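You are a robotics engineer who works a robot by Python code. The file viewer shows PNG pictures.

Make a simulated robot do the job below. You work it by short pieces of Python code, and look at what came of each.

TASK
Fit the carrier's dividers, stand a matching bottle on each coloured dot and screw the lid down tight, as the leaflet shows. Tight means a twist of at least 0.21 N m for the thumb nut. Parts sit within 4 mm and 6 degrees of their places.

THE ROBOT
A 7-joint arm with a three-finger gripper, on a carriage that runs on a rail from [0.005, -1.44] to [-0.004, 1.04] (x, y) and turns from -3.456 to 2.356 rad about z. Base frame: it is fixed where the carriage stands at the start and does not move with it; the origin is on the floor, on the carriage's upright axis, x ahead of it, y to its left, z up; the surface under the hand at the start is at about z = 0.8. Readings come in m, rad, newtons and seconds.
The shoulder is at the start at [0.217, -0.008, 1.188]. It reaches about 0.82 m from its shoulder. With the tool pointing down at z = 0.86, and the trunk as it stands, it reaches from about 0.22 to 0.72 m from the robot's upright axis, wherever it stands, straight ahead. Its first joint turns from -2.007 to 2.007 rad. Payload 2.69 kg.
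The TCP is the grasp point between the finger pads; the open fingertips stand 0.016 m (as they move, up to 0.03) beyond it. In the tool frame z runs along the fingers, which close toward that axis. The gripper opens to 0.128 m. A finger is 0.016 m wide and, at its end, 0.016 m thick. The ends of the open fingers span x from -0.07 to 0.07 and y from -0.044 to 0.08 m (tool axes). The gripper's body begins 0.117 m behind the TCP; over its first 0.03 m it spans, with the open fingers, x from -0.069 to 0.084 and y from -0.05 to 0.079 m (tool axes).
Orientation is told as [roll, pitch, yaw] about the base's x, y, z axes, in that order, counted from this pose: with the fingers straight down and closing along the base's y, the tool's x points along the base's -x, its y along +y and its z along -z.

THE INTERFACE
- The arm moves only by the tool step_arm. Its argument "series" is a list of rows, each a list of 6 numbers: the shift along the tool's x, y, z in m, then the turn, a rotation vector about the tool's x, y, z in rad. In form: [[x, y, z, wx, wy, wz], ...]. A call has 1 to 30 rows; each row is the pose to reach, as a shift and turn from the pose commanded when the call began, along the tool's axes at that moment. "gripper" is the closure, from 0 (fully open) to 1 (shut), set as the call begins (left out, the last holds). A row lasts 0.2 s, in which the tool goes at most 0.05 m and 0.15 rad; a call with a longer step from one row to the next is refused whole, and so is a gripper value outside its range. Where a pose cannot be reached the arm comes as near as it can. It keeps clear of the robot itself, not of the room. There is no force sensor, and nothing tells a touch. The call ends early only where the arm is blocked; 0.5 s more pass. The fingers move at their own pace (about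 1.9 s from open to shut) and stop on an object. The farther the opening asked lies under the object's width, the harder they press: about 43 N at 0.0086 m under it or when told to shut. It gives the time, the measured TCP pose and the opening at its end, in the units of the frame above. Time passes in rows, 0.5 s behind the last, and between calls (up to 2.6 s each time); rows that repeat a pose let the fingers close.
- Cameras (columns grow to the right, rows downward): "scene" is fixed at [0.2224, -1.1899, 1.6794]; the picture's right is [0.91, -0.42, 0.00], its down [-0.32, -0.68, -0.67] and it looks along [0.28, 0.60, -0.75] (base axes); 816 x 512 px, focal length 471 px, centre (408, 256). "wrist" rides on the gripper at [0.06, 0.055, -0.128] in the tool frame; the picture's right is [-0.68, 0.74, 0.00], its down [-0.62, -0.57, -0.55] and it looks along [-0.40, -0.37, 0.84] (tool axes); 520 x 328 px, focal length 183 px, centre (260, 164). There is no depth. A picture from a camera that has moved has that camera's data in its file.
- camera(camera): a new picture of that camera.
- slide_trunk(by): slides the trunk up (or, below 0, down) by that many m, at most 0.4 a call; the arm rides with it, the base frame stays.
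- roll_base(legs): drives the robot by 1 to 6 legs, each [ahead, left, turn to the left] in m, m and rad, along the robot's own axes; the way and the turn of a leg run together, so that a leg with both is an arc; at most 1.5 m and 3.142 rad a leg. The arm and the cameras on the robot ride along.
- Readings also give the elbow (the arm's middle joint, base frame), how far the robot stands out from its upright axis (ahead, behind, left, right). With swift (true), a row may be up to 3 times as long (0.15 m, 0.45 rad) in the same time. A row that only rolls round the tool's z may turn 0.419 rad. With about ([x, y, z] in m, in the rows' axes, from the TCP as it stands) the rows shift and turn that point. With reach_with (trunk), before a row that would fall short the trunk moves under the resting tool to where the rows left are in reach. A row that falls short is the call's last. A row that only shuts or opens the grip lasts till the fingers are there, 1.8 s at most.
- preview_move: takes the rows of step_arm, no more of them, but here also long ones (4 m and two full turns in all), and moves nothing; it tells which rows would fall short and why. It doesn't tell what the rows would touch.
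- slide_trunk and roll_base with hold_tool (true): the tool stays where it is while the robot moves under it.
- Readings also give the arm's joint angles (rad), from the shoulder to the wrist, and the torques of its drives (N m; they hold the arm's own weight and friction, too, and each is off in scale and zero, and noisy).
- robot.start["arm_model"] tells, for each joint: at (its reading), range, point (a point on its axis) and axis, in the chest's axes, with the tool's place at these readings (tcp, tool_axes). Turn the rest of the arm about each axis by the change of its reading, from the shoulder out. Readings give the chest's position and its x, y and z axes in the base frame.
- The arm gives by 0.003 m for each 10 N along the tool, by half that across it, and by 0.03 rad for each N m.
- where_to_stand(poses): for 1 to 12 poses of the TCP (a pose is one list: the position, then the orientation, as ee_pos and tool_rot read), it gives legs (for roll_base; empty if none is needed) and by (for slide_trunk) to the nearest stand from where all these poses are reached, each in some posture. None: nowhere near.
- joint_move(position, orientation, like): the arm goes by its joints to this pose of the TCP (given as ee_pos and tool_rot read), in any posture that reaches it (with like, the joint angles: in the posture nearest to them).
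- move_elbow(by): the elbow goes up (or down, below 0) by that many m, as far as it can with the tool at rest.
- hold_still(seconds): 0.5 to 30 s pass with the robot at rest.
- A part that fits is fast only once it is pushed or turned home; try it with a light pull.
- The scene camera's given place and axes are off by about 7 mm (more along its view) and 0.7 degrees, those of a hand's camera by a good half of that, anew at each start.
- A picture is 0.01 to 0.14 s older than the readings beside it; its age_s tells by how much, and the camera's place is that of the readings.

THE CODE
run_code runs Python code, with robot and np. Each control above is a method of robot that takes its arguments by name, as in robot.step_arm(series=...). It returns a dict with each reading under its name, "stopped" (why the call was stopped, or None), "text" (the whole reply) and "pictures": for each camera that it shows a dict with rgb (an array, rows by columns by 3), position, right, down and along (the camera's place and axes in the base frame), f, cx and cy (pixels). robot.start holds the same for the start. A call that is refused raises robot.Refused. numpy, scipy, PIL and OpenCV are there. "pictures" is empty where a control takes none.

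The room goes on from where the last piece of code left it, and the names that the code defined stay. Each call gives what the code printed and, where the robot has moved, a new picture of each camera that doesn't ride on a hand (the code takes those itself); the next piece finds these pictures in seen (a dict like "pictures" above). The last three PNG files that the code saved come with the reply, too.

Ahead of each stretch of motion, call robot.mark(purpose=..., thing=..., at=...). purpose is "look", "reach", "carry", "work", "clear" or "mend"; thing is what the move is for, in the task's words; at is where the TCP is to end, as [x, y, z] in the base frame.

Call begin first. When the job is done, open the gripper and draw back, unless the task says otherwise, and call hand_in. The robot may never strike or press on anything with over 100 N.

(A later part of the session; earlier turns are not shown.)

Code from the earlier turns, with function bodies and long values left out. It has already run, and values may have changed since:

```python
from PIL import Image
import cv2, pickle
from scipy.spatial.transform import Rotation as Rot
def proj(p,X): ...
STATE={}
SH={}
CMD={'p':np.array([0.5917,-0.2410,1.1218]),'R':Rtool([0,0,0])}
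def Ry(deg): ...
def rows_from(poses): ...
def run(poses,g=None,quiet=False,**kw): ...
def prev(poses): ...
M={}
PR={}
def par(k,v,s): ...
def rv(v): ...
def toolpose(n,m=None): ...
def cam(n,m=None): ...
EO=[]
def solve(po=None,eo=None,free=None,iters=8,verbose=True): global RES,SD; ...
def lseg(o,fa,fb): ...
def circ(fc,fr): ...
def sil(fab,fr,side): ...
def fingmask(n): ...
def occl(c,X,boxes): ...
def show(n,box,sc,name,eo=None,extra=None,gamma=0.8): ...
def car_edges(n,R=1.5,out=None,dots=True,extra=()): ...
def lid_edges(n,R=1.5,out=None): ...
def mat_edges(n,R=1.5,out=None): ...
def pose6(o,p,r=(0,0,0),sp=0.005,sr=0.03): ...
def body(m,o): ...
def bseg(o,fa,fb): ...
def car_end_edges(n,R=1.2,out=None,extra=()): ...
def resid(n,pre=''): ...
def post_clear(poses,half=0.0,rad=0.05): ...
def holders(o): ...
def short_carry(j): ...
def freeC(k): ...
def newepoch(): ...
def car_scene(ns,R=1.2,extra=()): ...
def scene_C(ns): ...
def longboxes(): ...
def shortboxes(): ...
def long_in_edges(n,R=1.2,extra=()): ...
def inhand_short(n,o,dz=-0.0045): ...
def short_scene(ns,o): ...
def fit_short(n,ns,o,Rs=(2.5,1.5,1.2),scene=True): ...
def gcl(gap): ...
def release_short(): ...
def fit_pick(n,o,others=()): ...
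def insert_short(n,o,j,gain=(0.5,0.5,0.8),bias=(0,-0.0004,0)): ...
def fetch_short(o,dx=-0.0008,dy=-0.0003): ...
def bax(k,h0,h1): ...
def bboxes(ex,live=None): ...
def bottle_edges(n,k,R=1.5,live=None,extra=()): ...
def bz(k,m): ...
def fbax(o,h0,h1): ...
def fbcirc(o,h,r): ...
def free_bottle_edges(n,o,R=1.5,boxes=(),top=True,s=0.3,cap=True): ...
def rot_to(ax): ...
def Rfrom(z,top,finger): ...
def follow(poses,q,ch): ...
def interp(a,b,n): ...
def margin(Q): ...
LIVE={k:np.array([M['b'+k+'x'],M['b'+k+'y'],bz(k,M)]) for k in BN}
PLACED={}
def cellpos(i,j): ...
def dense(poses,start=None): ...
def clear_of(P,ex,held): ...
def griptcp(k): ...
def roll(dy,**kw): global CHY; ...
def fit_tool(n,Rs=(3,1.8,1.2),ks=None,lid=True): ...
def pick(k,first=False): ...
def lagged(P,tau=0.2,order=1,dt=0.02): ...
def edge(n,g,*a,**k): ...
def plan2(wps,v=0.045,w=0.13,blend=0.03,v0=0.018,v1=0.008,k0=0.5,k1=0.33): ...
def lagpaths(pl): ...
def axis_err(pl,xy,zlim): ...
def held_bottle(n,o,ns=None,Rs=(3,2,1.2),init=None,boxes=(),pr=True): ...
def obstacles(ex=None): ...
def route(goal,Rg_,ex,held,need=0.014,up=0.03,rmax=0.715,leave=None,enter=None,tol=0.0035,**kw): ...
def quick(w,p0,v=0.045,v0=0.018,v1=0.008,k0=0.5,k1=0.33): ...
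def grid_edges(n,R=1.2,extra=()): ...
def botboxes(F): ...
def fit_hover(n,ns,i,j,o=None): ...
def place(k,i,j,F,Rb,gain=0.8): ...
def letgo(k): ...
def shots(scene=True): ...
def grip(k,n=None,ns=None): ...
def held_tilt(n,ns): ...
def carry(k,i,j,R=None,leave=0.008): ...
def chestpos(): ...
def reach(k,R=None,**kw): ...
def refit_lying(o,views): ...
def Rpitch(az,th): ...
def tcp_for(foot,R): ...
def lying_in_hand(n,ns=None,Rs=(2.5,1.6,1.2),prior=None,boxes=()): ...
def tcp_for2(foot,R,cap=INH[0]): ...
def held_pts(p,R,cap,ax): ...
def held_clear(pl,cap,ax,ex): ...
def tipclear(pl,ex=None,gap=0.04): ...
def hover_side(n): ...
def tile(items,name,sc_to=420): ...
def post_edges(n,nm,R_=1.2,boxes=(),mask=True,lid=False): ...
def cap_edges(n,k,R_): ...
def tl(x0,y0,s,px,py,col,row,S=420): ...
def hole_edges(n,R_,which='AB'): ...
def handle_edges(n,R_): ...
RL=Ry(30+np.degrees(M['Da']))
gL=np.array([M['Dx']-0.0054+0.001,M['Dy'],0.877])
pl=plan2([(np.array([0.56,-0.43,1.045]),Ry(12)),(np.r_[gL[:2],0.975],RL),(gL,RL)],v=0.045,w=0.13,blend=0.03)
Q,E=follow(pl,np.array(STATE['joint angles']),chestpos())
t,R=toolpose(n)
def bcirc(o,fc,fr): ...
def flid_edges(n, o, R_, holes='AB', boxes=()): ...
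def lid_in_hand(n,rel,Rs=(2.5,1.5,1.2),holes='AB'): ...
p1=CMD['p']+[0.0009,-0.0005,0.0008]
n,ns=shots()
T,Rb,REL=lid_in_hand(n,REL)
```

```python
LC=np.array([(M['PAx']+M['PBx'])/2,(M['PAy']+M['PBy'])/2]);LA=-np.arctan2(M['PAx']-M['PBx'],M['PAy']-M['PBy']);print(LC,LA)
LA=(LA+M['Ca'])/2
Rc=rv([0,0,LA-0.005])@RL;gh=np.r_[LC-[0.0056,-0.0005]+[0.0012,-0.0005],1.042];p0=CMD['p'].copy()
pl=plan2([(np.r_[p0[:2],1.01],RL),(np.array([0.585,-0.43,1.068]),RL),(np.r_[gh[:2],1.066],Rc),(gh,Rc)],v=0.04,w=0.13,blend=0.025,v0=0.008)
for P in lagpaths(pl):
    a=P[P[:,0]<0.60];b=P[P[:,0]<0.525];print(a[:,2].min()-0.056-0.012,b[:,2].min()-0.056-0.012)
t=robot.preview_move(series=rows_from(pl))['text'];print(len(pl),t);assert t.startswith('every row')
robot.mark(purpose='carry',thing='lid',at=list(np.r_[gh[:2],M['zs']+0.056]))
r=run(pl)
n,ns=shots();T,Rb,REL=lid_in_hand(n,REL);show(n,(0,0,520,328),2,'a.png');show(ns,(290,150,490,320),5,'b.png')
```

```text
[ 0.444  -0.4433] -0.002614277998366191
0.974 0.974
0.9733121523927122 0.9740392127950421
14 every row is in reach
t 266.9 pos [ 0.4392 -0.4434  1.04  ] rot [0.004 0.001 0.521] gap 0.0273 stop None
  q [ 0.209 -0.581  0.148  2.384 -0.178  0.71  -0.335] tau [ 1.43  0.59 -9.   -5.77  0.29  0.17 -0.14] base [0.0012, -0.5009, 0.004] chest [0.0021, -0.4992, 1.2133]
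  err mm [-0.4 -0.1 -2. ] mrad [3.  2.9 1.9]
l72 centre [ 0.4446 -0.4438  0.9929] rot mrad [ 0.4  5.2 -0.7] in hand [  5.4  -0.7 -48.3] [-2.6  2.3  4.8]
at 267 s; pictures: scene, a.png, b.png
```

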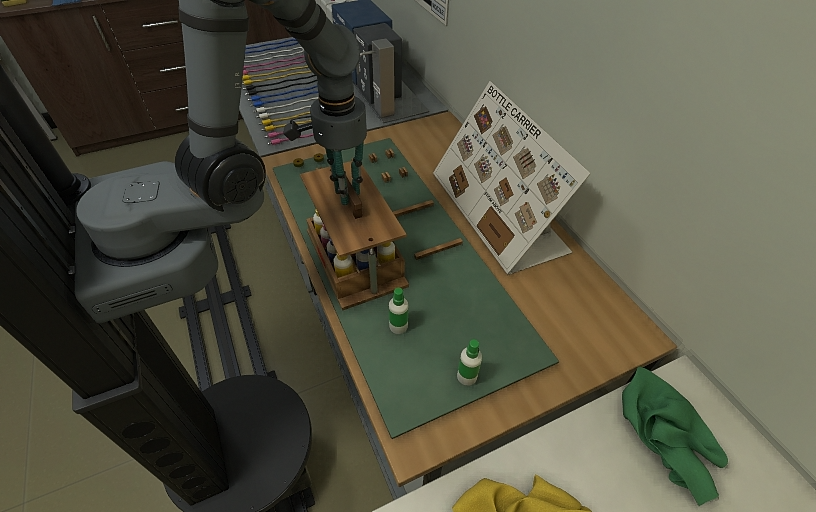

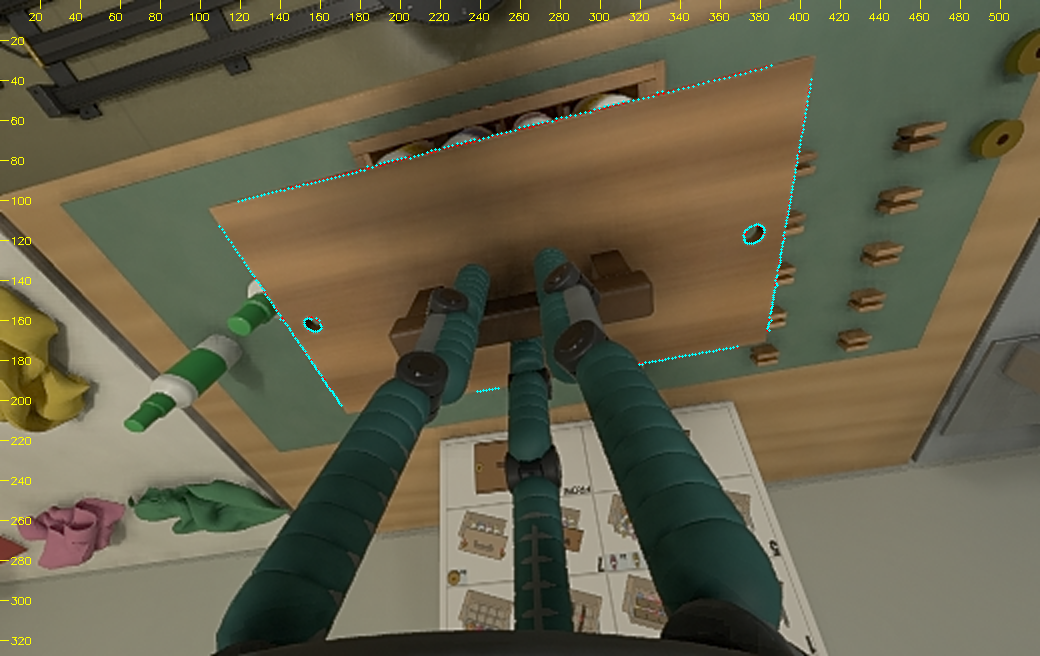

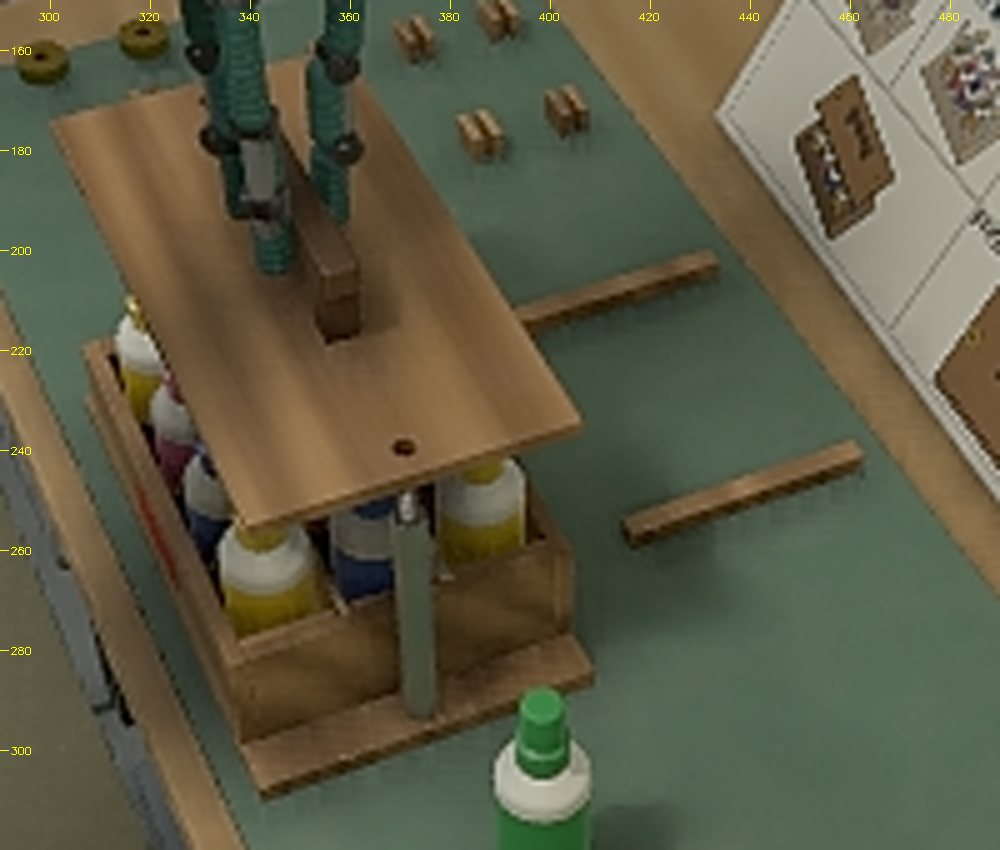

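```python
def lidbox(o):
    T,Rb=body(M,o);M.update({'qLx':T[0],'qLy':T[1],'qLa':0.0});return [('qL',[-.075,-.141,T[2]-0.011],[.075,.141,T[2]+0.003])]
def fit_lid(n,ns,rel,ref=('W67','W68','W69')):
    newepoch();o='l'+n[1:];lid_in_hand(n,rel);hb=botboxes(list(PLACED.values())+list(LIVE.values()))
    for R_ in (2.0,1.4,1.1):
        EO.clear();lb=lidbox(o)
        car_edges(n,R_,extra=hb+lb,dots=False);car_end_edges(n,min(R_,1.5),extra=hb+lb)
        for s in (-1,1): edge(n,lseg('C',lambda m,s=s:[-m['ox'],s*m['oy'],m['zt']],lambda m,s=s:[-m['ox']+0.03,s*m['oy'],m['zt']]),f'end{s}',R=R_,boxes=lb,step=1)
        k0=len(EO);mat_edges(n,R_);c_=cam(n)
        for i in range(len(EO)-1,k0-1,-1):
            nn,f,uv,nr,s,tag=EO[i];ok=~occl(c_,f(M,c_),lb+hb)
            if ok.sum()<5: EO.pop(i)
            else: EO[i]=(nn,(lambda m,c,f=f,ok=ok:f(m,c)[ok]),uv[ok],nr[ok],s,tag)
        flid_edges(n,o,R_);flid_edges(ns,o,min(R_,1.2),holes='B');car_scene(ns,1.0,extra=hb+lb);post_edges(ns,'PB',1.0,boxes=lb)
        solve([],None,free=lambda k:k.startswith(n+'.') or k.startswith(o+'.'),verbose=False)
    t,R=toolpose(n);T,Rb=body(M,o);print('tool-cmd',((t-CMD['p'])*1000).round(1),'lid',T,'rot',(Rot.from_matrix(Rb).as_rotvec()*1000).round(1),'sd',[round(SD[f'{o}.x{i}']*1000,2) for i in range(3)])
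    E=[]
    for w in 'AB':
        h_=T+Rb@[M['hx'+w],M['hy'+w],-0.0078];E.append(np.array([M['P'+w+'x'],M['P'+w+'y'],M['zst']])-h_);print('stud-hole',w,(E[-1]*1000).round(2))
    return T,Rb,(R.T@(T-t),R.T@Rb),np.array(E)
T,Rb,REL,E=fit_lid(n,ns,REL);resid(n);resid(ns);show(n,(0,0,520,328),2,'a.png');show(ns,(290,150,430,320),6,'b.png')
```

```text
l72 centre [ 0.4446 -0.4439  0.9929] rot mrad [ 0.7  5.3 -0.6] in hand [  5.4  -0.8 -48.3] [-2.3  2.4  4.9]
tool-cmd [-0.9 -0.5 -0.2] lid [ 0.4439 -0.4443  0.9934] rot [ 0.3  5.7 -1.4] sd [np.float64(0.18), np.float64(0.23), np.float64(0.34)]
stud-hole A [  0.26   1.09 -15.69]
stud-hole B [ -0.05   0.97 -15.61]
ox-1       n= 93 med=+0.24 first=-0.24 last=+0.14 sd=0.29 at [247.  53.]
ix-1       n= 81 med=-0.04 first=-0.22 last=-0.08 sd=0.22 at [249.  60.]
end-1      n=  8 med=+0.03 first=+0.27 last=-0.08 sd=0.18 at [176.  77.]
end1       n=  7 med=+0.20 first=-0.84 last=+0.43 sd=0.63 at [328.  39.]
mat1       n= 67 med=+0.12 first=+0.11 last=+0.02 sd=0.19 at [484. 116.]
mat2       n= 11 med=-0.07 first=-0.08 last=-0.04 sd=0.07 at [356. 191.]
mat3       n= 16 med=+0.12 first=+0.16 last=+0.01 sd=0.11 at [367.   8.]
l72lx-1    n=120 med=-0.10 first=-0.22 last=-0.42 sd=0.48 at [242.  69.]
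l72ly-1    n= 72 med=-0.05 first=+0.04 last=-0.02 sd=0.11 at [145. 165.]
l72lx1     n= 38 med=-0.09 first=-0.15 last=+0.02 sd=0.19 at [338. 179.]
l72ly1     n= 81 med=+0.07 first=+0.05 last=+0.19 sd=0.23 at [393. 112.]
l72holeA   n= 29 med=-0.09 first=+0.02 last=-0.13 sd=0.11 at [378. 112.]
l72holeB   n= 21 med=+0.01 first=-0.08 last=-0.10 sd=0.22 at [154. 159.]
l72ly-1    n= 41 med=-0.03 first=-0.00 last=-0.14 sd=0.09 at [374. 245.]
l72lx1     n= 24 med=+0.19 first=+0.19 last=+0.15 sd=0.03 at [395. 215.]
l72lx-1    n= 53 med=+0.09 first=+0.37 last=+0.02 sd=0.45 at [317. 211.]
l72holeB   n= 12 med=+0.16 first=+0.36 last=+0.37 sd=0.19 at [369. 241.]
c1         n= 38 med=+0.52 first=+0.31 last=+0.10 sd=0.32 at [318. 247.]
c2         n= 36 med=+0.05 first=+0.25 last=+0.23 sd=0.19 at [323. 247.]
c3         n= 32 med=-0.15 first=-0.02 last=-0.10 sd=0.10 at [371. 298.]
c4         n=  8 med=+0.10 first=-0.09 last=+0.18 sd=0.15 at [401. 254.]
c5         n=  9 med=+0.18 first=+0.26 last=-0.34 sd=0.35 at [405. 269.]
c6         n= 15 med=+0.09 first=+0.08 last=+0.15 sd=0.08 at [349. 279.]
c8         n= 18 med=+0.09 first=+0.17 last=+0.09 sd=0.08 at [354. 294.]
c9         n= 15 med=-0.04 first=-0.17 last=-0.04 sd=0.30 at [393. 281.]
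PBpost     n= 19 med=+0.24 first=+0.18 last=+0.13 sd=0.26 at [369. 265.]
PBpost     n= 18 med=-0.02 first=+0.05 last=-0.16 sd=0.31 at [376. 264.]
at 267 s; pictures: a.png, b.png
```

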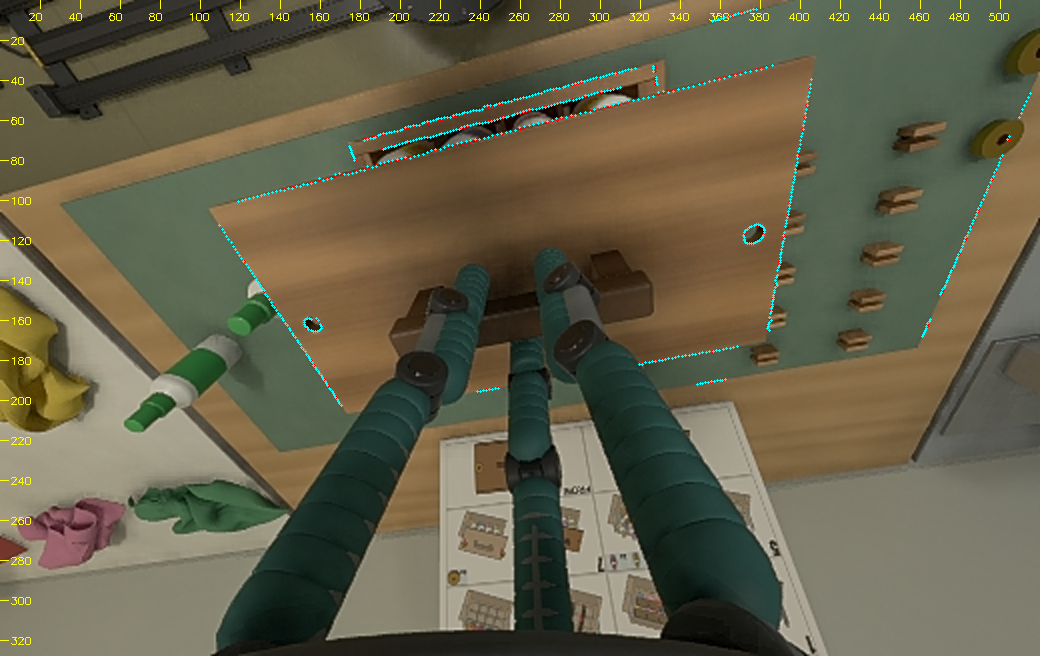

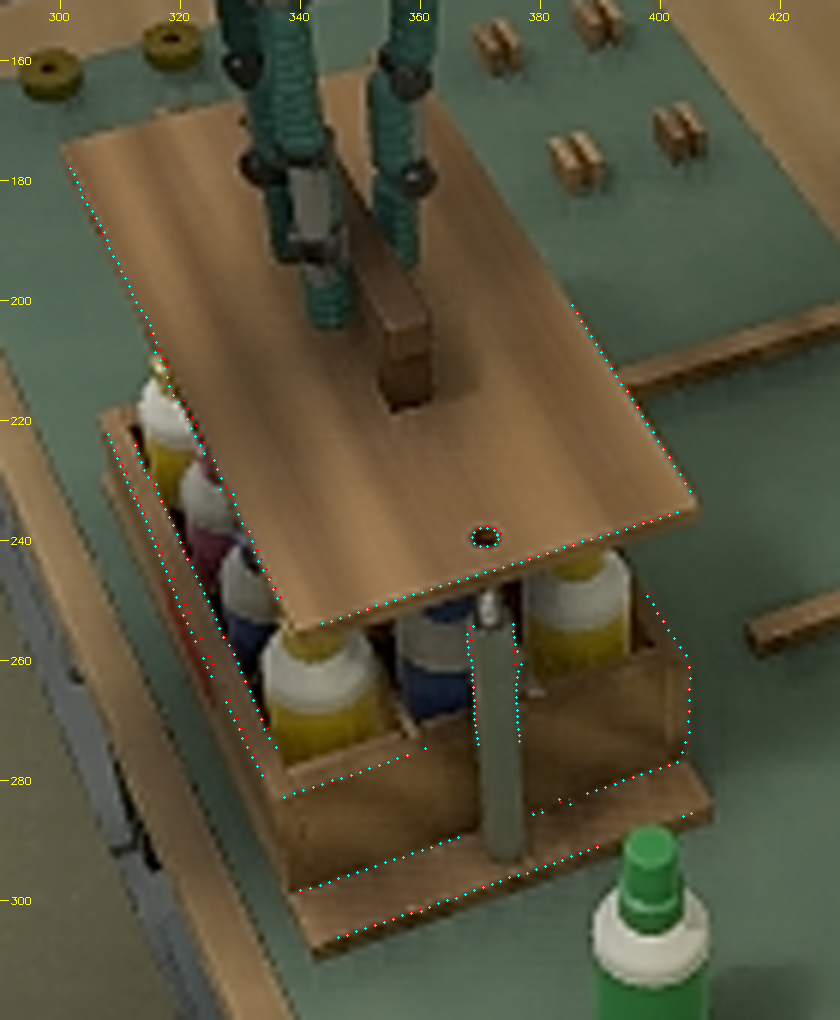

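```python
p0=CMD['p'].copy();Rc=rv([0,-0.003,-0.0012])@CMD['R'];d=np.array([-0.0001,0.0009])
r=run([(p0+[d[0],d[1],-z],Rc) for z in (0.005,0.011,0.0135)])
n,ns=shots();T,Rb,REL,E=fit_lid(n,ns,REL)
tile([(n,[M['PAx'],M['PAy'],0.978],0.016),(n,[M['PBx'],M['PBy'],0.978],0.016),(ns,[M['PBx'],M['PBy'],0.97],0.04)],'a.png',350)
```

```text
t 267.7 pos [ 0.437  -0.4433  1.0283] rot [0.004 0.001 0.522] gap 0.0273 stop None
  q [ 0.206 -0.579  0.19   2.405 -0.157  0.637 -0.314] tau [ 0.81  0.39 -8.71 -5.71  0.25  0.19 -0.13] base [0.0012, -0.5009, 0.004] chest [0.0021, -0.4993, 1.2133]
  err mm [-2.5 -0.9 -0.2] mrad [3.  5.9 4.1]
l73 centre [ 0.4437 -0.4433  0.98  ] rot mrad [-0.3  5.4 -0.2] in hand [  5.4  -0.7 -48.3] [-3.3  2.5  4.3]
tool-cmd [-0.7 -0.8  0.5] lid [ 0.4439 -0.4437  0.9806] rot [ 0.6  6.2 -0.9] sd [np.float64(0.18), np.float64(0.23), np.float64(0.34)]
stud-hole A [ 0.25  0.46 -2.86]
stud-hole B [-0.17  0.34 -2.72]
at 268 s; pictures: scene, a.png
```

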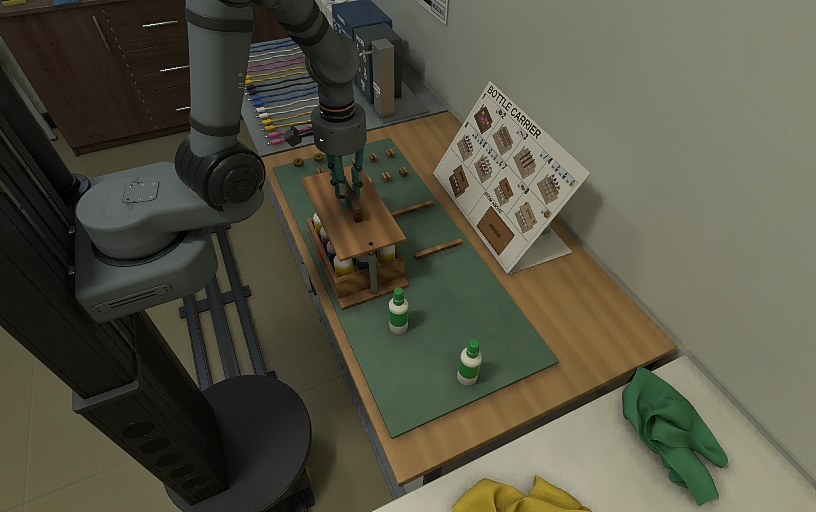

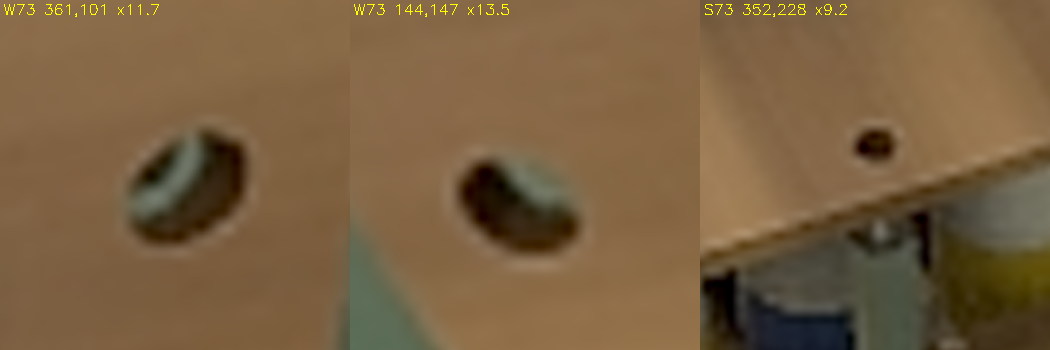

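```python
p0=CMD['p'].copy();d=np.array([0.0001,0.0004])
r=run([(p0+[d[0],d[1],-z],Rc) for z in (0.002,0.0045,0.007)])
n,ns=shots();T,Rb,REL2,E=fit_lid(n,ns,REL)
tile([(n,[M['PAx'],M['PAy'],0.973],0.016),(n,[M['PBx'],M['PBy'],0.973],0.016),(ns,[M['PBx'],M['PBy'],0.97],0.04)],'a.png',350)
```

```text
t 268.6 pos [ 0.4371 -0.4426  1.022 ] rot [0.004 0.001 0.522] gap 0.0273 stop None
  q [ 0.206 -0.581  0.211  2.416 -0.147  0.599 -0.304] tau [ 1.16  0.12 -9.42 -4.68  0.37  0.07 -0.04] base [0.0012, -0.5009, 0.004] chest [0.0022, -0.4993, 1.2133]
  err mm [-2.5 -0.6  0.5] mrad [3.  5.9 4.1]
l74 centre [ 0.4435 -0.4428  0.9733] rot mrad [ 0.   5.6 -0.1] in hand [  5.4  -0.7 -48.4] [-2.9  2.8  4.3]
tool-cmd [-1.  -0.2  0.7] lid [ 0.4438 -0.4427  0.9738] rot [ 1.1  5.7 -1.1] sd [np.float64(0.17), np.float64(0.23), np.float64(0.33)]
stud-hole A [ 0.41 -0.5   3.88]
stud-hole B [ 0.03 -0.62  4.15]
at 269 s; pictures: scene, a.png
```

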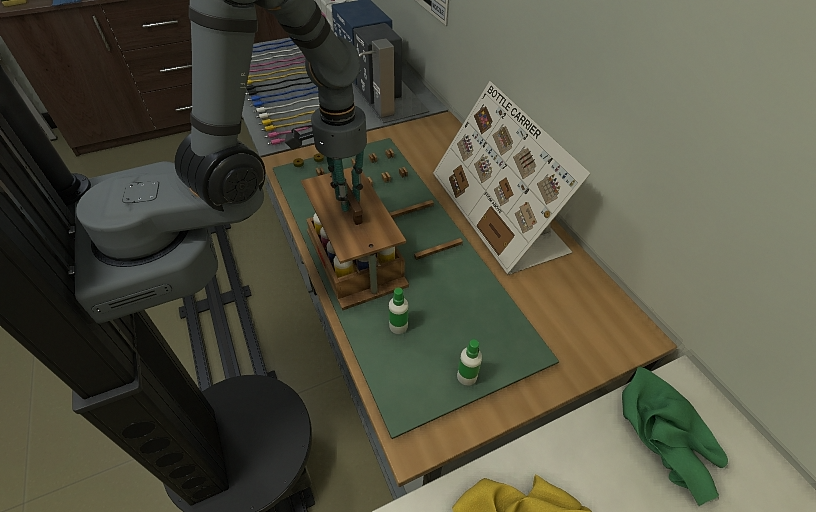

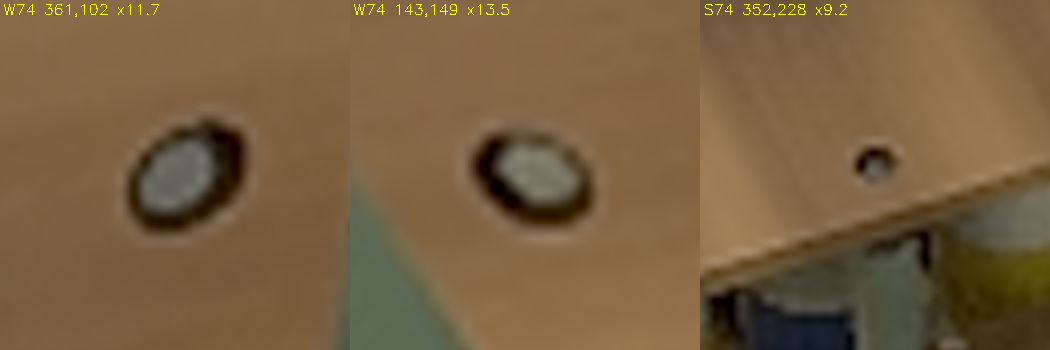

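```python
p0=CMD['p'].copy();d=np.array([0.0002,-0.0004])
r=run([(p0+[d[0],d[1],-z],Rc) for z in (0.005,0.011,0.015,0.0172)])
n,ns=shots();T,Rb,REL2,E=fit_lid(n,ns,REL)
tile([(n,[M['PAx'],M['PAy'],0.963],0.02),(n,[M['PBx'],M['PBy'],0.963],0.02),(ns,[M['PBx'],M['PBy'],0.96],0.04)],'a.png',350)
```

```text
t 269.8 pos [ 0.4386 -0.4421  1.0075] rot [ 0.    -0.008  0.521] gap 0.0273 stop None
  q [ 0.206 -0.581  0.255  2.443 -0.126  0.506 -0.276] tau [ 0.47  0.58 -6.28 -3.15 -0.25  0.27  0.37] base [0.0012, -0.5009, 0.004] chest [0.0015, -0.4996, 1.2138]
  err mm [-1.2  0.3  3.2] mrad [ 4.  -3.9  3.1]
l75 centre [ 0.4441 -0.4423  0.9593] rot mrad [ 0.3 -4.   0.1] in hand [  5.3  -0.3 -48.2] [-3.6  2.9  5.6]
tool-cmd [-1.1 -0.5  4. ] lid [ 0.4442 -0.4432  0.9602] rot [ 3.7 -2.7  1. ] sd [np.float64(0.18), np.float64(0.24), np.float64(0.32)]
stud-hole A [ 0.21 -0.02 17.14]
stud-hole B [-0.7  -0.15 18.04]
at 270 s; pictures: scene, a.png
```

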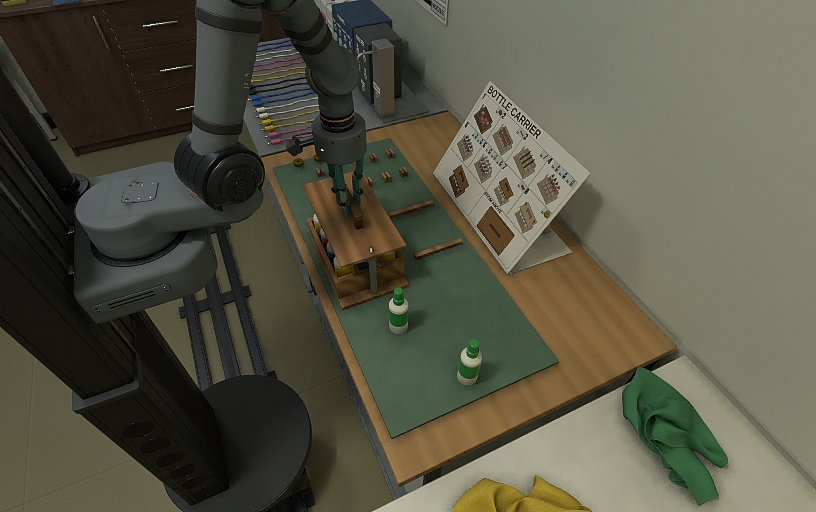

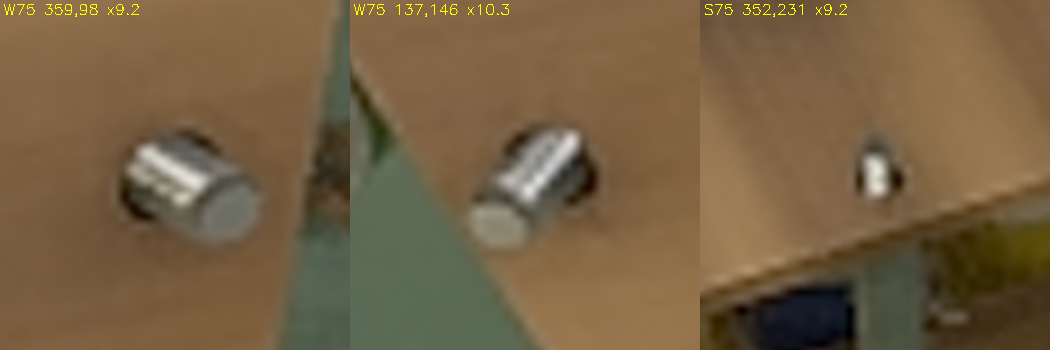

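```python
newepoch();par('zs',0.951,0.003);par('zst',0.970,0.002);PR['rp']=(M['rp'],0.0005);PR['rs']=(M['rs'],0.0005)
def shoulder(n_,nm,R_):
    c_=cam(n_);a=np.arctan2(c_['position'][1]-M[nm+'y'],c_['position'][0]-M[nm+'x'])/2/np.pi
    for a0,a1 in ((0.22,0.36),(0.64,0.78)): edge(n_,circ(lambda m:[m[nm+'x'],m[nm+'y'],m['zs']],lambda m:m['rp']),nm+'sh',a+a0,a+a1,R=R_,step=0.7,s=0.3,minn=3)
L={}
for nm in ('PA','PB'):
    P=np.array([M[nm+'x'],M[nm+'y'],0.955]);l=[]
    for n_ in SH:
        if n_[0]!='W' or not(30<=int(n_[1:])<=69): continue
        c_=cam(n_);d=P-c_['position'];z=d@c_['along'];uv=proj(c_,np.array([P]))[0]
        if z>0 and 12<uv[0]<508 and 12<uv[1]<316 and not fingmask(n_)[int(uv[1]),int(uv[0])]: l.append((round(float(np.linalg.norm(d)),3),round(float(d[2]/np.linalg.norm(d)),2),n_))
    l.sort();print(nm,l[:20]);L[nm]=l
def tile2(items,name,S=300):
    tile([(n_,P,h_) for n_,P,h_,X in items],name,S);im=np.array(Image.open(name))
    for i,(n_,P,half,X) in enumerate(items):
        c_=cam(n_);uv=proj(c_,np.array([P]))[0];dist=np.dot(np.array(P)-c_['position'],c_['along']);hw=int(half/dist*c_['f']);x0,y0=int(uv[0]-hw),int(uv[1]-hw);s=S/(2*hw)
        for a in proj(c_,np.array(X)):
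            x,y=(a[0]-x0)*s,(a[1]-y0)*s
            if 0<x<S and 0<y<S: cv2.circle(im,(int(x)+i%3*S,int(y)+i//3*S),1,(255,0,0),-1)
    Image.fromarray(im).save(name)
tt=np.linspace(0,1,24,endpoint=False)
def postX(nm): return np.vstack([circ(lambda m:[m[nm+'x'],m[nm+'y'],0.952],lambda m:m['rp'])(M,None,tt),circ(lambda m:[m[nm+'x'],m[nm+'y'],m['zst']],lambda m:m['rs'])(M,None,tt)])
it=[(n_,[M[nm+'x'],M[nm+'y'],0.958],0.022,postX(nm)) for n_,nm in (('W51','PA'),('W52','PA'),('W57','PA'),('W65','PA'),('W67','PB'),('W58','PA'),('W50','PA'),('S66','PB'),('S66','PA'))]
tile2(it,'a.png',380)
```

```text
PA [(0.188, -0.91, 'W58'), (0.196, -0.96, 'W30'), (0.202, -0.93, 'W57'), (0.208, -0.89, 'W35'), (0.227, -0.83, 'W39'), (0.238, -0.96, 'W68'), (0.238, -0.96, 'W69'), (0.255, -0.74, 'W41'), (0.267, -0.26, 'W52'), (0.275, -0.68, 'W33'), (0.35, -0.11, 'W66'), (0.364, -0.28, 'W65')]
PB [(0.196, -0.96, 'W33'), (0.238, -0.96, 'W67'), (0.253, -0.74, 'W39'), (0.266, -0.95, 'W49'), (0.274, -0.68, 'W30'), (0.283, -0.66, 'W35')]
at 270 s; pictures: a.png
```

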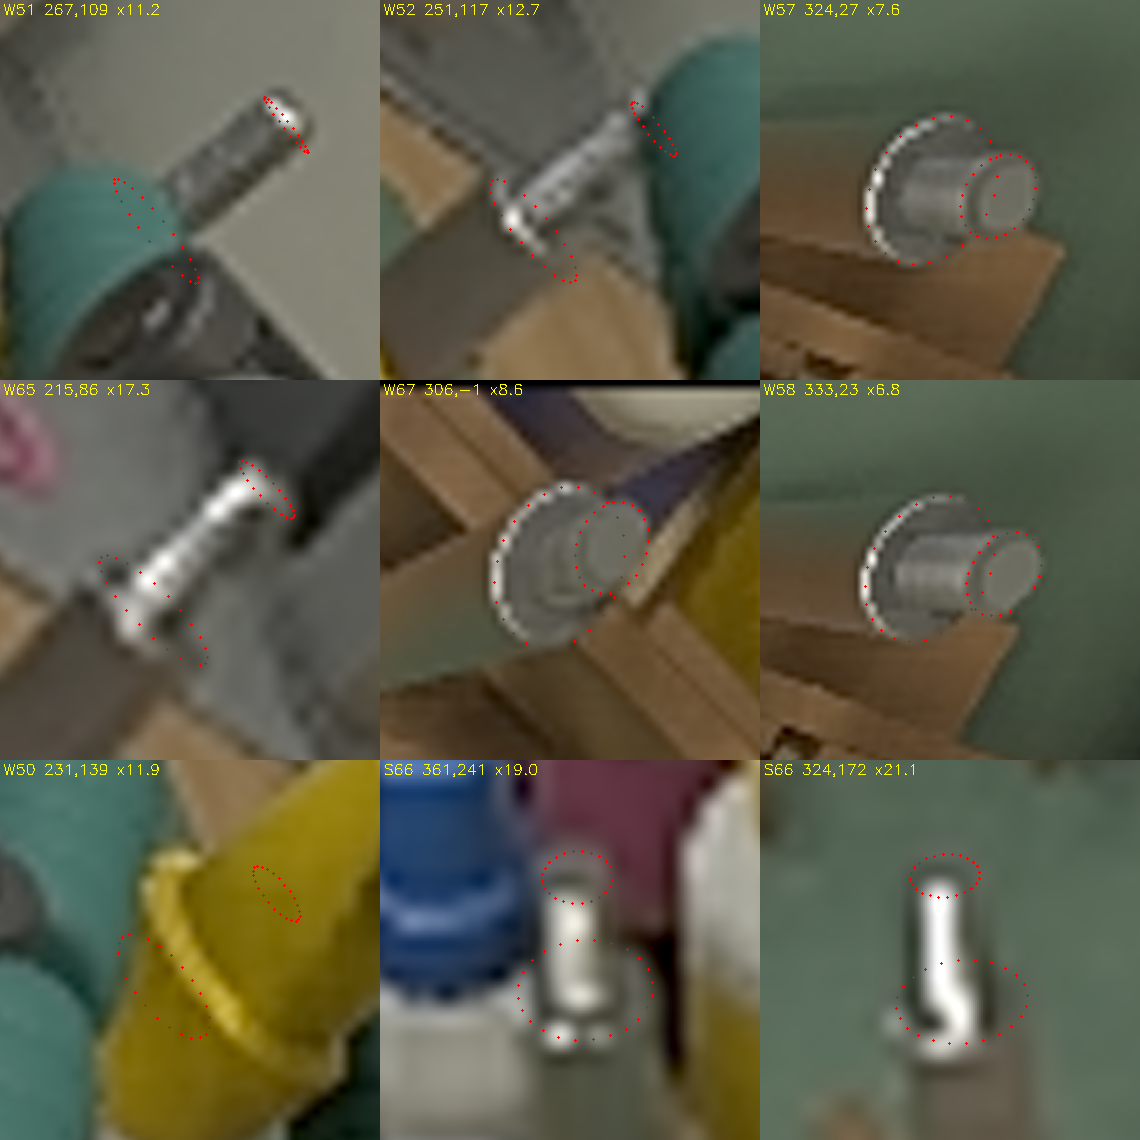

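```python
M['zs']=0.952;M['zst']=0.971;ZL=0.960
L={}
for nm in ('N1','N2'):
    P=np.array([M[nm+'x'],M[nm+'y'],0.818]);l=[]
    for n_ in SH:
        if n_[0]!='W': continue
        c_=cam(n_);d=P-c_['position'];z=d@c_['along'];uv=proj(c_,np.array([P]))[0]
        if z>0 and 18<uv[0]<502 and 18<uv[1]<310 and not fingmask(n_)[int(uv[1]),int(uv[0])]: l.append((round(float(z),3),round(float(d[2]/np.linalg.norm(d)),2),n_))
    l.sort();print(nm,l[:20]);L[nm]=l
tile([(n_,[M[nm+'x'],M[nm+'y'],0.818],0.035) for nm in L for z,_,n_ in L[nm][:6]],'a.png',330)
```

```text
N1 [(0.164, -0.87, 'W17'), (0.285, -0.69, 'W30'), (0.309, -0.68, 'W35'), (0.311, -0.63, 'W39'), (0.346, -0.96, 'W0'), (0.425, -0.35, 'W51'), (0.449, -0.45, 'W50'), (0.461, -0.38, 'W52'), (0.512, -0.27, 'W66'), (0.538, -0.36, 'W65')]
N2 [(0.168, -0.87, 'W14'), (0.197, -0.8, 'W17'), (0.318, -0.68, 'W30'), (0.319, -0.65, 'W72'), (0.321, -0.63, 'W28'), (0.343, -0.67, 'W35'), (0.345, -0.62, 'W39'), (0.371, -0.98, 'W0'), (0.471, -0.33, 'W51'), (0.495, -0.44, 'W50'), (0.507, -0.37, 'W52'), (0.558, -0.27, 'W66'), (0.583, -0.35, 'W65')]
at 270 s; pictures: a.png
```

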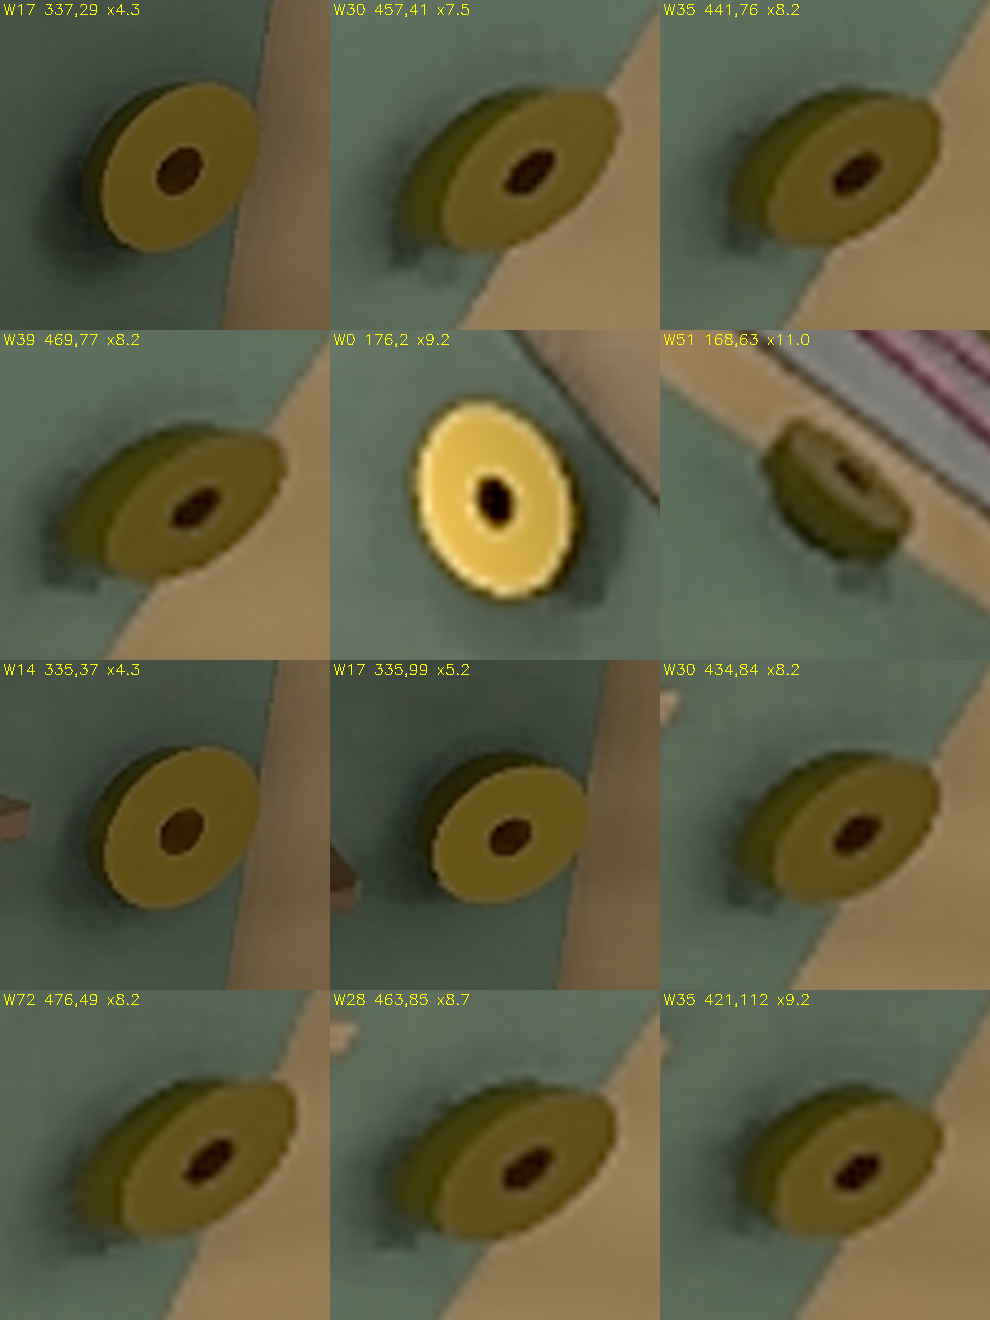

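```python
newepoch()
for k,v,s in (('nr',0.016,0.002),('nh',0.0045,0.001),('nz',0.823,0.003),('nzb',0.809,0.004)): par(k,v,s)
for nm in ('N1','N2'):
    for a in 'xy': PR[nm+a]=(M[nm+a],0.002)
def nut_edges(n,nm,R_):
    c_=cam(n);a=np.arctan2(c_['position'][1]-M[nm+'y'],c_['position'][0]-M[nm+'x'])/2/np.pi;C=lambda z:(lambda m:[m[nm+'x'],m[nm+'y'],m[z]])
    edge(n,circ(C('nz'),lambda m:m['nr']),nm+'top',0,0.98,R=R_,step=1,s=0.3)
    if n[0]=='W': edge(n,circ(C('nz'),lambda m:m['nh']),nm+'hole',0,0.96,R=R_,step=1,s=0.3)
    edge(n,circ(C('nzb'),lambda m:m['nr']),nm+'bot',a-0.2,a+0.2,R=R_,step=1,s=0.4,thr=4)
V={'N1':['W17','W30','W35','W39','W0','W51','W50','S69'],'N2':['W14','W17','W30','W72','W28','W35','W39','W0','W51','W50','S69']}
for R_ in (2.2,1.5,1.2):
    EO.clear()
    for nm in V:
        for v in V[nm]: nut_edges(v,nm,R_ if v[0]=='W' else 1.2)
    solve([],None,free=lambda k:k in('nr','nh','nz','nzb','N1x','N1y','N2x','N2y'),verbose=R_<1.5)
def nutX(nm): return np.vstack([circ(lambda m:[m[nm+'x'],m[nm+'y'],m[z]],lambda m:m[r_])(M,None,tt) for z,r_ in(('nz','nr'),('nz','nh'),('nzb','nr'))])
tile2([(v,[M[nm+'x'],M[nm+'y'],0.818],0.035,nutX(nm)) for nm,v in (('N1','W17'),('N1','W39'),('N1','W51'),('N2','W17'),('N2','W50'),('N2','S69'))],'a.png',380)
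```

```text
N1x=0.4203(0.1)  N1y=-0.0265(0.1)  N2x=0.4824(0.1)  N2y=-0.0271(0.1)  nh=0.0040(0.1)  nr=0.0149(0.1)  nz=0.8240(0.1)  nzb=0.8133(0.2)
at 270 s; pictures: a.png
```

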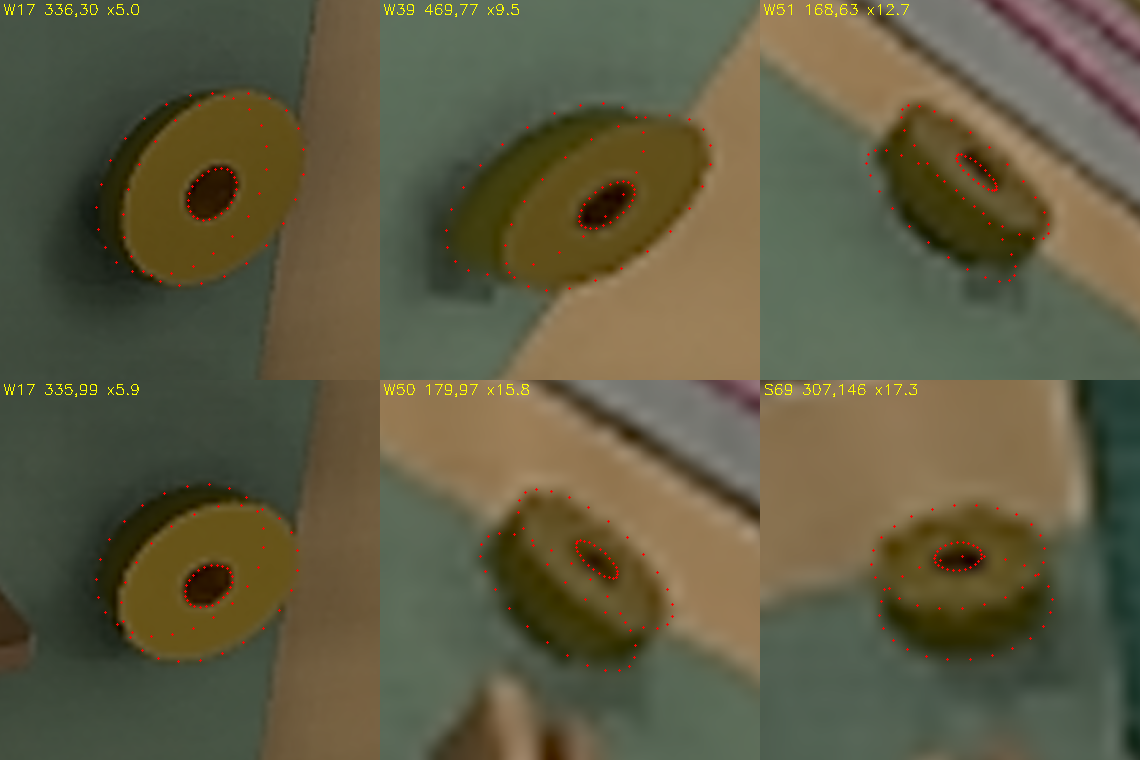

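```python
gN=np.array([M['N1x']+0.001,M['N1y'],0.8425]);p0=CMD['p'].copy();R0=CMD['R']
head=[(p0+[0,0,z],R0) for z in (0.003,0.0035,0.006,0.022,0.045)]
sv=dict(CMD);CMD['p']=head[-1][0]
YN=195
tail=plan2([(np.array([0.437,-0.41,1.066]),Ry(42)),(np.array([0.43,-0.25,1.045]),Ry(105)),(np.r_[gN[:2]+[0,-0.03],0.94],Ry(YN-8)),(np.r_[gN[:2],0.895],Ry(YN)),(gN+[0,0,0.024],Ry(YN))],v=0.045,w=0.14,blend=0.025)
CMD.update(sv)
Q,E=follow(head+tail,np.array(STATE['joint angles']),chestpos());print(len(tail),E,margin(Q).round(2),Q[-1].round(2));print(np.array([p for p,R in tail]).round(3))
q=Q[-1]
for nm in ('PA','PB'):
    for yw in (YN,YN-15,YN-30,YN-45,YN-60):
        pl_=[(gN+(np.array([M[nm+'x'],M[nm+'y'],1.0])-gN)*s,Ry(YN+(yw-YN)*s)) for s in np.linspace(0,1,15)];Q2,E=follow(pl_,q,chestpos());print(nm,yw,round(E,4),Q2[-1].round(2))
prev(head+tail)
```

```text
25 8.950213680249876e-06 [1.54 1.53 0.43 0.13 2.62 1.94 0.45] [-0.42 -0.67  1.17  1.23 -0.23  0.86 -2.55]
[[ 0.439 -0.434  1.054]
 [ 0.438 -0.421  1.06 ]
 [ 0.437 -0.403  1.065]
 [ 0.436 -0.383  1.062]
 [ 0.435 -0.362  1.06 ]
 [ 0.434 -0.342  1.057]
 [ 0.433 -0.322  1.054]
 [ 0.432 -0.302  1.052]
 [ 0.431 -0.282  1.049]
 [ 0.43  -0.261  1.046]
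 [ 0.43  -0.242  1.04 ]
 [ 0.429 -0.223  1.03 ]
 [ 0.428 -0.204  1.02 ]
 [ 0.427 -0.185  1.01 ]
 [ 0.426 -0.167  1.   ]
 [ 0.425 -0.148  0.99 ]
 [ 0.425 -0.129  0.979]
 [ 0.424 -0.11   0.969]
 [ 0.423 -0.091  0.959]
 [ 0.422 -0.073  0.949]
 [ 0.421 -0.052  0.932]
 [ 0.421 -0.035  0.907]
 [ 0.421 -0.028  0.889]
 [ 0.421 -0.026  0.875]
 [ 0.421 -0.026  0.866]]
PA 195 0.0 [ 0.22 -0.97  0.45  2.12 -0.17  0.66 -2.83]
PA 180 0.0 [ 0.21 -0.95  0.45  2.13 -0.17  0.66 -2.57]
PA 165 0.0 [ 0.2  -0.94  0.44  2.13 -0.17  0.65 -2.31]
PA 150 0.0 [ 0.19 -0.92  0.44  2.14 -0.17  0.65 -2.05]
PA 135 0.0 [ 0.17 -0.91  0.44  2.15 -0.17  0.65 -1.79]
PB 195 0.1045 [ 1.06 -1.29  0.45  2.12 -0.17  0.66 -3.  ]
PB 180 0.0301 [ 0.92 -1.12  0.4   2.21 -0.16  0.61 -3.  ]
PB 165 0.0 [ 0.71 -0.84  0.34  2.34 -0.14  0.54 -2.89]
PB 150 0.0 [ 0.7  -0.82  0.34  2.34 -0.14  0.53 -2.63]
PB 135 0.0 [ 0.69 -0.8   0.33  2.35 -0.13  0.53 -2.37]
every row is in reach
at 270 s; pictures: scene
```

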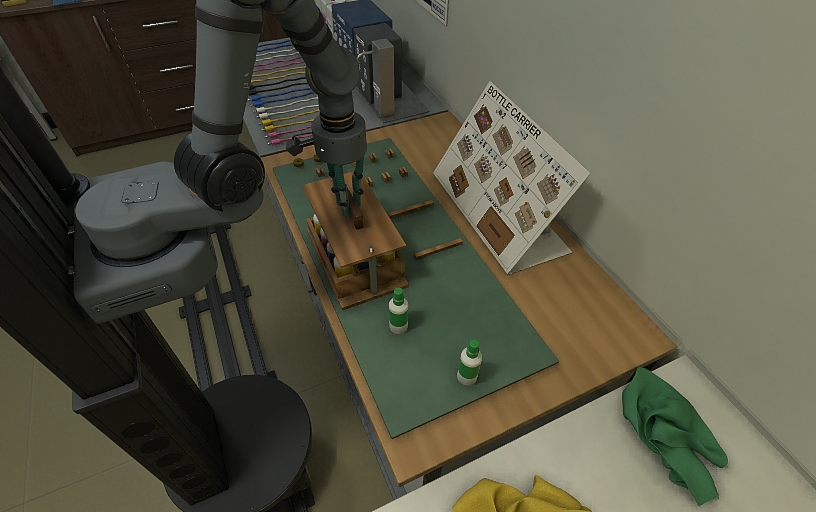

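```python
head=[(p0+[0,0,z],R0) for z in (0.003,0.0035,0.004,0.012,0.032,0.05)]
robot.mark(purpose='clear',thing='lid',at=list(head[-1][0]))
r=run(head,g=gcl(0.046))
n,ns=shots();nLid=n;show(n,(60,10,460,250),2.6,'a.png',eo=[])
```

```text
t 271.4 pos [ 0.438  -0.4438  1.0536] rot [ 0.008 -0.002  0.523] gap 0.0464 stop None
  q [ 0.209 -0.578  0.113  2.36  -0.188  0.775 -0.363] tau [ 0.48  0.37 -8.34 -5.73  0.18  0.09 -0.12] base [0.0012, -0.5009, 0.004] chest [0.0015, -0.4991, 1.2125]
  err mm [-1.8 -1.4 -0.7] mrad [7.9 5.2 5.1]
at 271 s; pictures: scene, a.png
```

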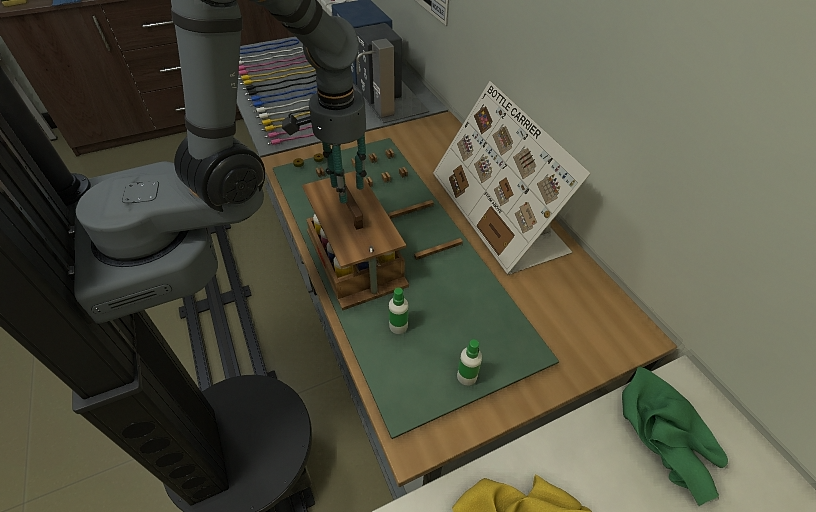

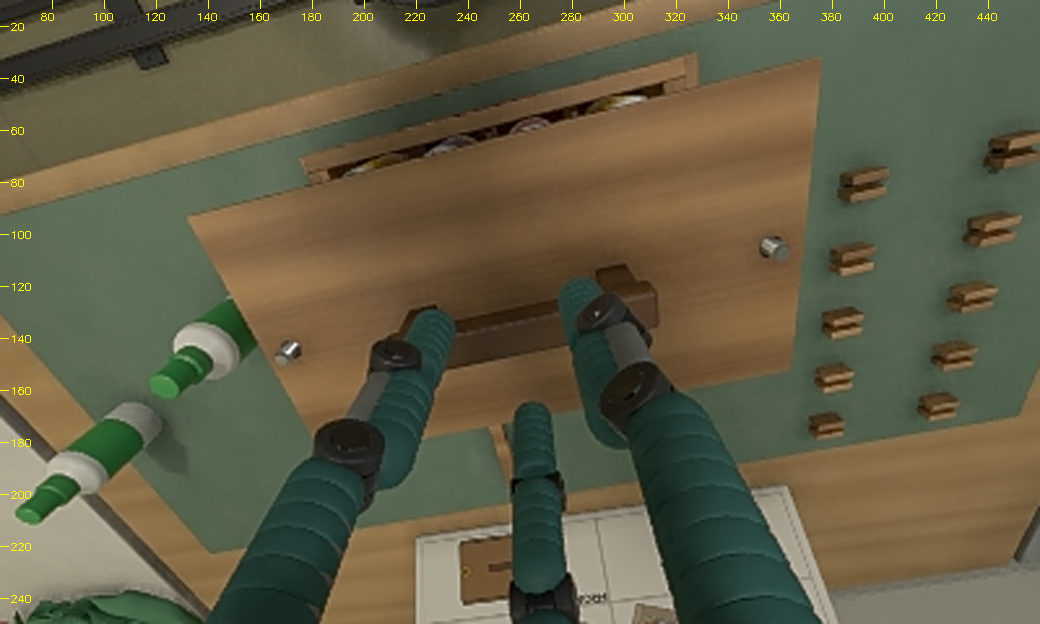

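```python
newepoch();pose6('LD',[0.4441,-0.4431,0.960],(0,0,-0.001),0.002,0.02)
for nm in ('PA','PB'):
    for a in 'xy': PR[nm+a]=(M[nm+a],0.0007)
par('zst',0.971,0.001);par('rs',0.0039,0.0003)
hb=botboxes(list(PLACED.values())+list(LIVE.values()))
def mat_vis(n,R_,boxes):
    k0=len(EO);mat_edges(n,R_);c_=cam(n)
    for i in range(len(EO)-1,k0-1,-1):
        nn,f,uv,nr,s,tag=EO[i];ok=~occl(c_,f(M,c_),boxes)
        if ok.sum()<5: EO.pop(i)
        else: EO[i]=(nn,(lambda m,c,f=f,ok=ok:f(m,c)[ok]),uv[ok],nr[ok],s,tag)
def stud_edges(n,nm,R_):
    c=cam(n);a=np.arctan2(c['position'][1]-M[nm+'y'],c['position'][0]-M[nm+'x'])/2/np.pi;kw=dict(R=R_,step=0.7,s=0.3,minn=3)
    edge(n,circ(lambda m:[m[nm+'x'],m[nm+'y'],m['zst']],lambda m:m['rs']),nm+'top',a+0.25,a+0.75,**kw)
    for sd_ in (-1,1): edge(n,sil(lambda m:([m[nm+'x'],m[nm+'y'],0.966],[m[nm+'x'],m[nm+'y'],m['zst']-0.001]),lambda m:m['rs'],sd_),nm+'stud',0,1,**kw)
for R_ in (2.0,1.4,1.1):
    EO.clear();lb=lidbox('LD')
    car_edges(n,R_,extra=hb+lb,dots=False);mat_vis(n,R_,lb+hb)
    for s in (-1,1): edge(n,lseg('C',lambda m,s=s:[-m['ox'],s*m['oy'],m['zt']],lambda m,s=s:[-m['ox']+0.03,s*m['oy'],m['zt']]),f'end{s}',R=R_,boxes=lb,step=1)
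    flid_edges(n,'LD',R_,holes='');flid_edges(ns,'LD',min(R_,1.2),holes='');car_scene(ns,1.0,extra=hb+lb)
    if R_<2:
        for nm in ('PA','PB'): stud_edges(n,nm,R_)
    solve([],None,free=lambda k:k.split('.')[0] in(n,'LD') or freeC(k) or k[:2] in('PA','PB') or k in('zst','rs'),verbose=R_<1.2)
T,Rb=body(M,'LD');print(T,Rot.from_matrix(Rb).as_rotvec());SL={nm:Rb.T@(np.array([M[nm+'x'],M[nm+'y'],M['zst']])-T) for nm in('PA','PB')};print(SL)
tile2([(n,[M[nm+'x'],M[nm+'y'],0.965],0.016,postX(nm)[24:]) for nm in('PA','PB')]+[(ns,[M['PBx'],M['PBy'],0.965],0.03,postX('PB')[24:])],'a.png',380)
```

```text
Ca=-0.0014(2.0)  Cx=0.4437(0.2)  Cy=-0.4433(0.2)  PAx=0.4442(0.3)  PAy=-0.3195(0.4)  PBx=0.4433(0.4)  PBy=-0.5659(0.5)  rs=0.0037(0.1)  zst=0.9707(0.7)
[ 0.4443 -0.443   0.9602] [ 0.0064  0.0027 -0.0011]
{'PA': array([-0.0003,  0.1235,  0.0098]), 'PB': array([-0.0009, -0.1229,  0.0113])}
at 271 s; pictures: a.png
```

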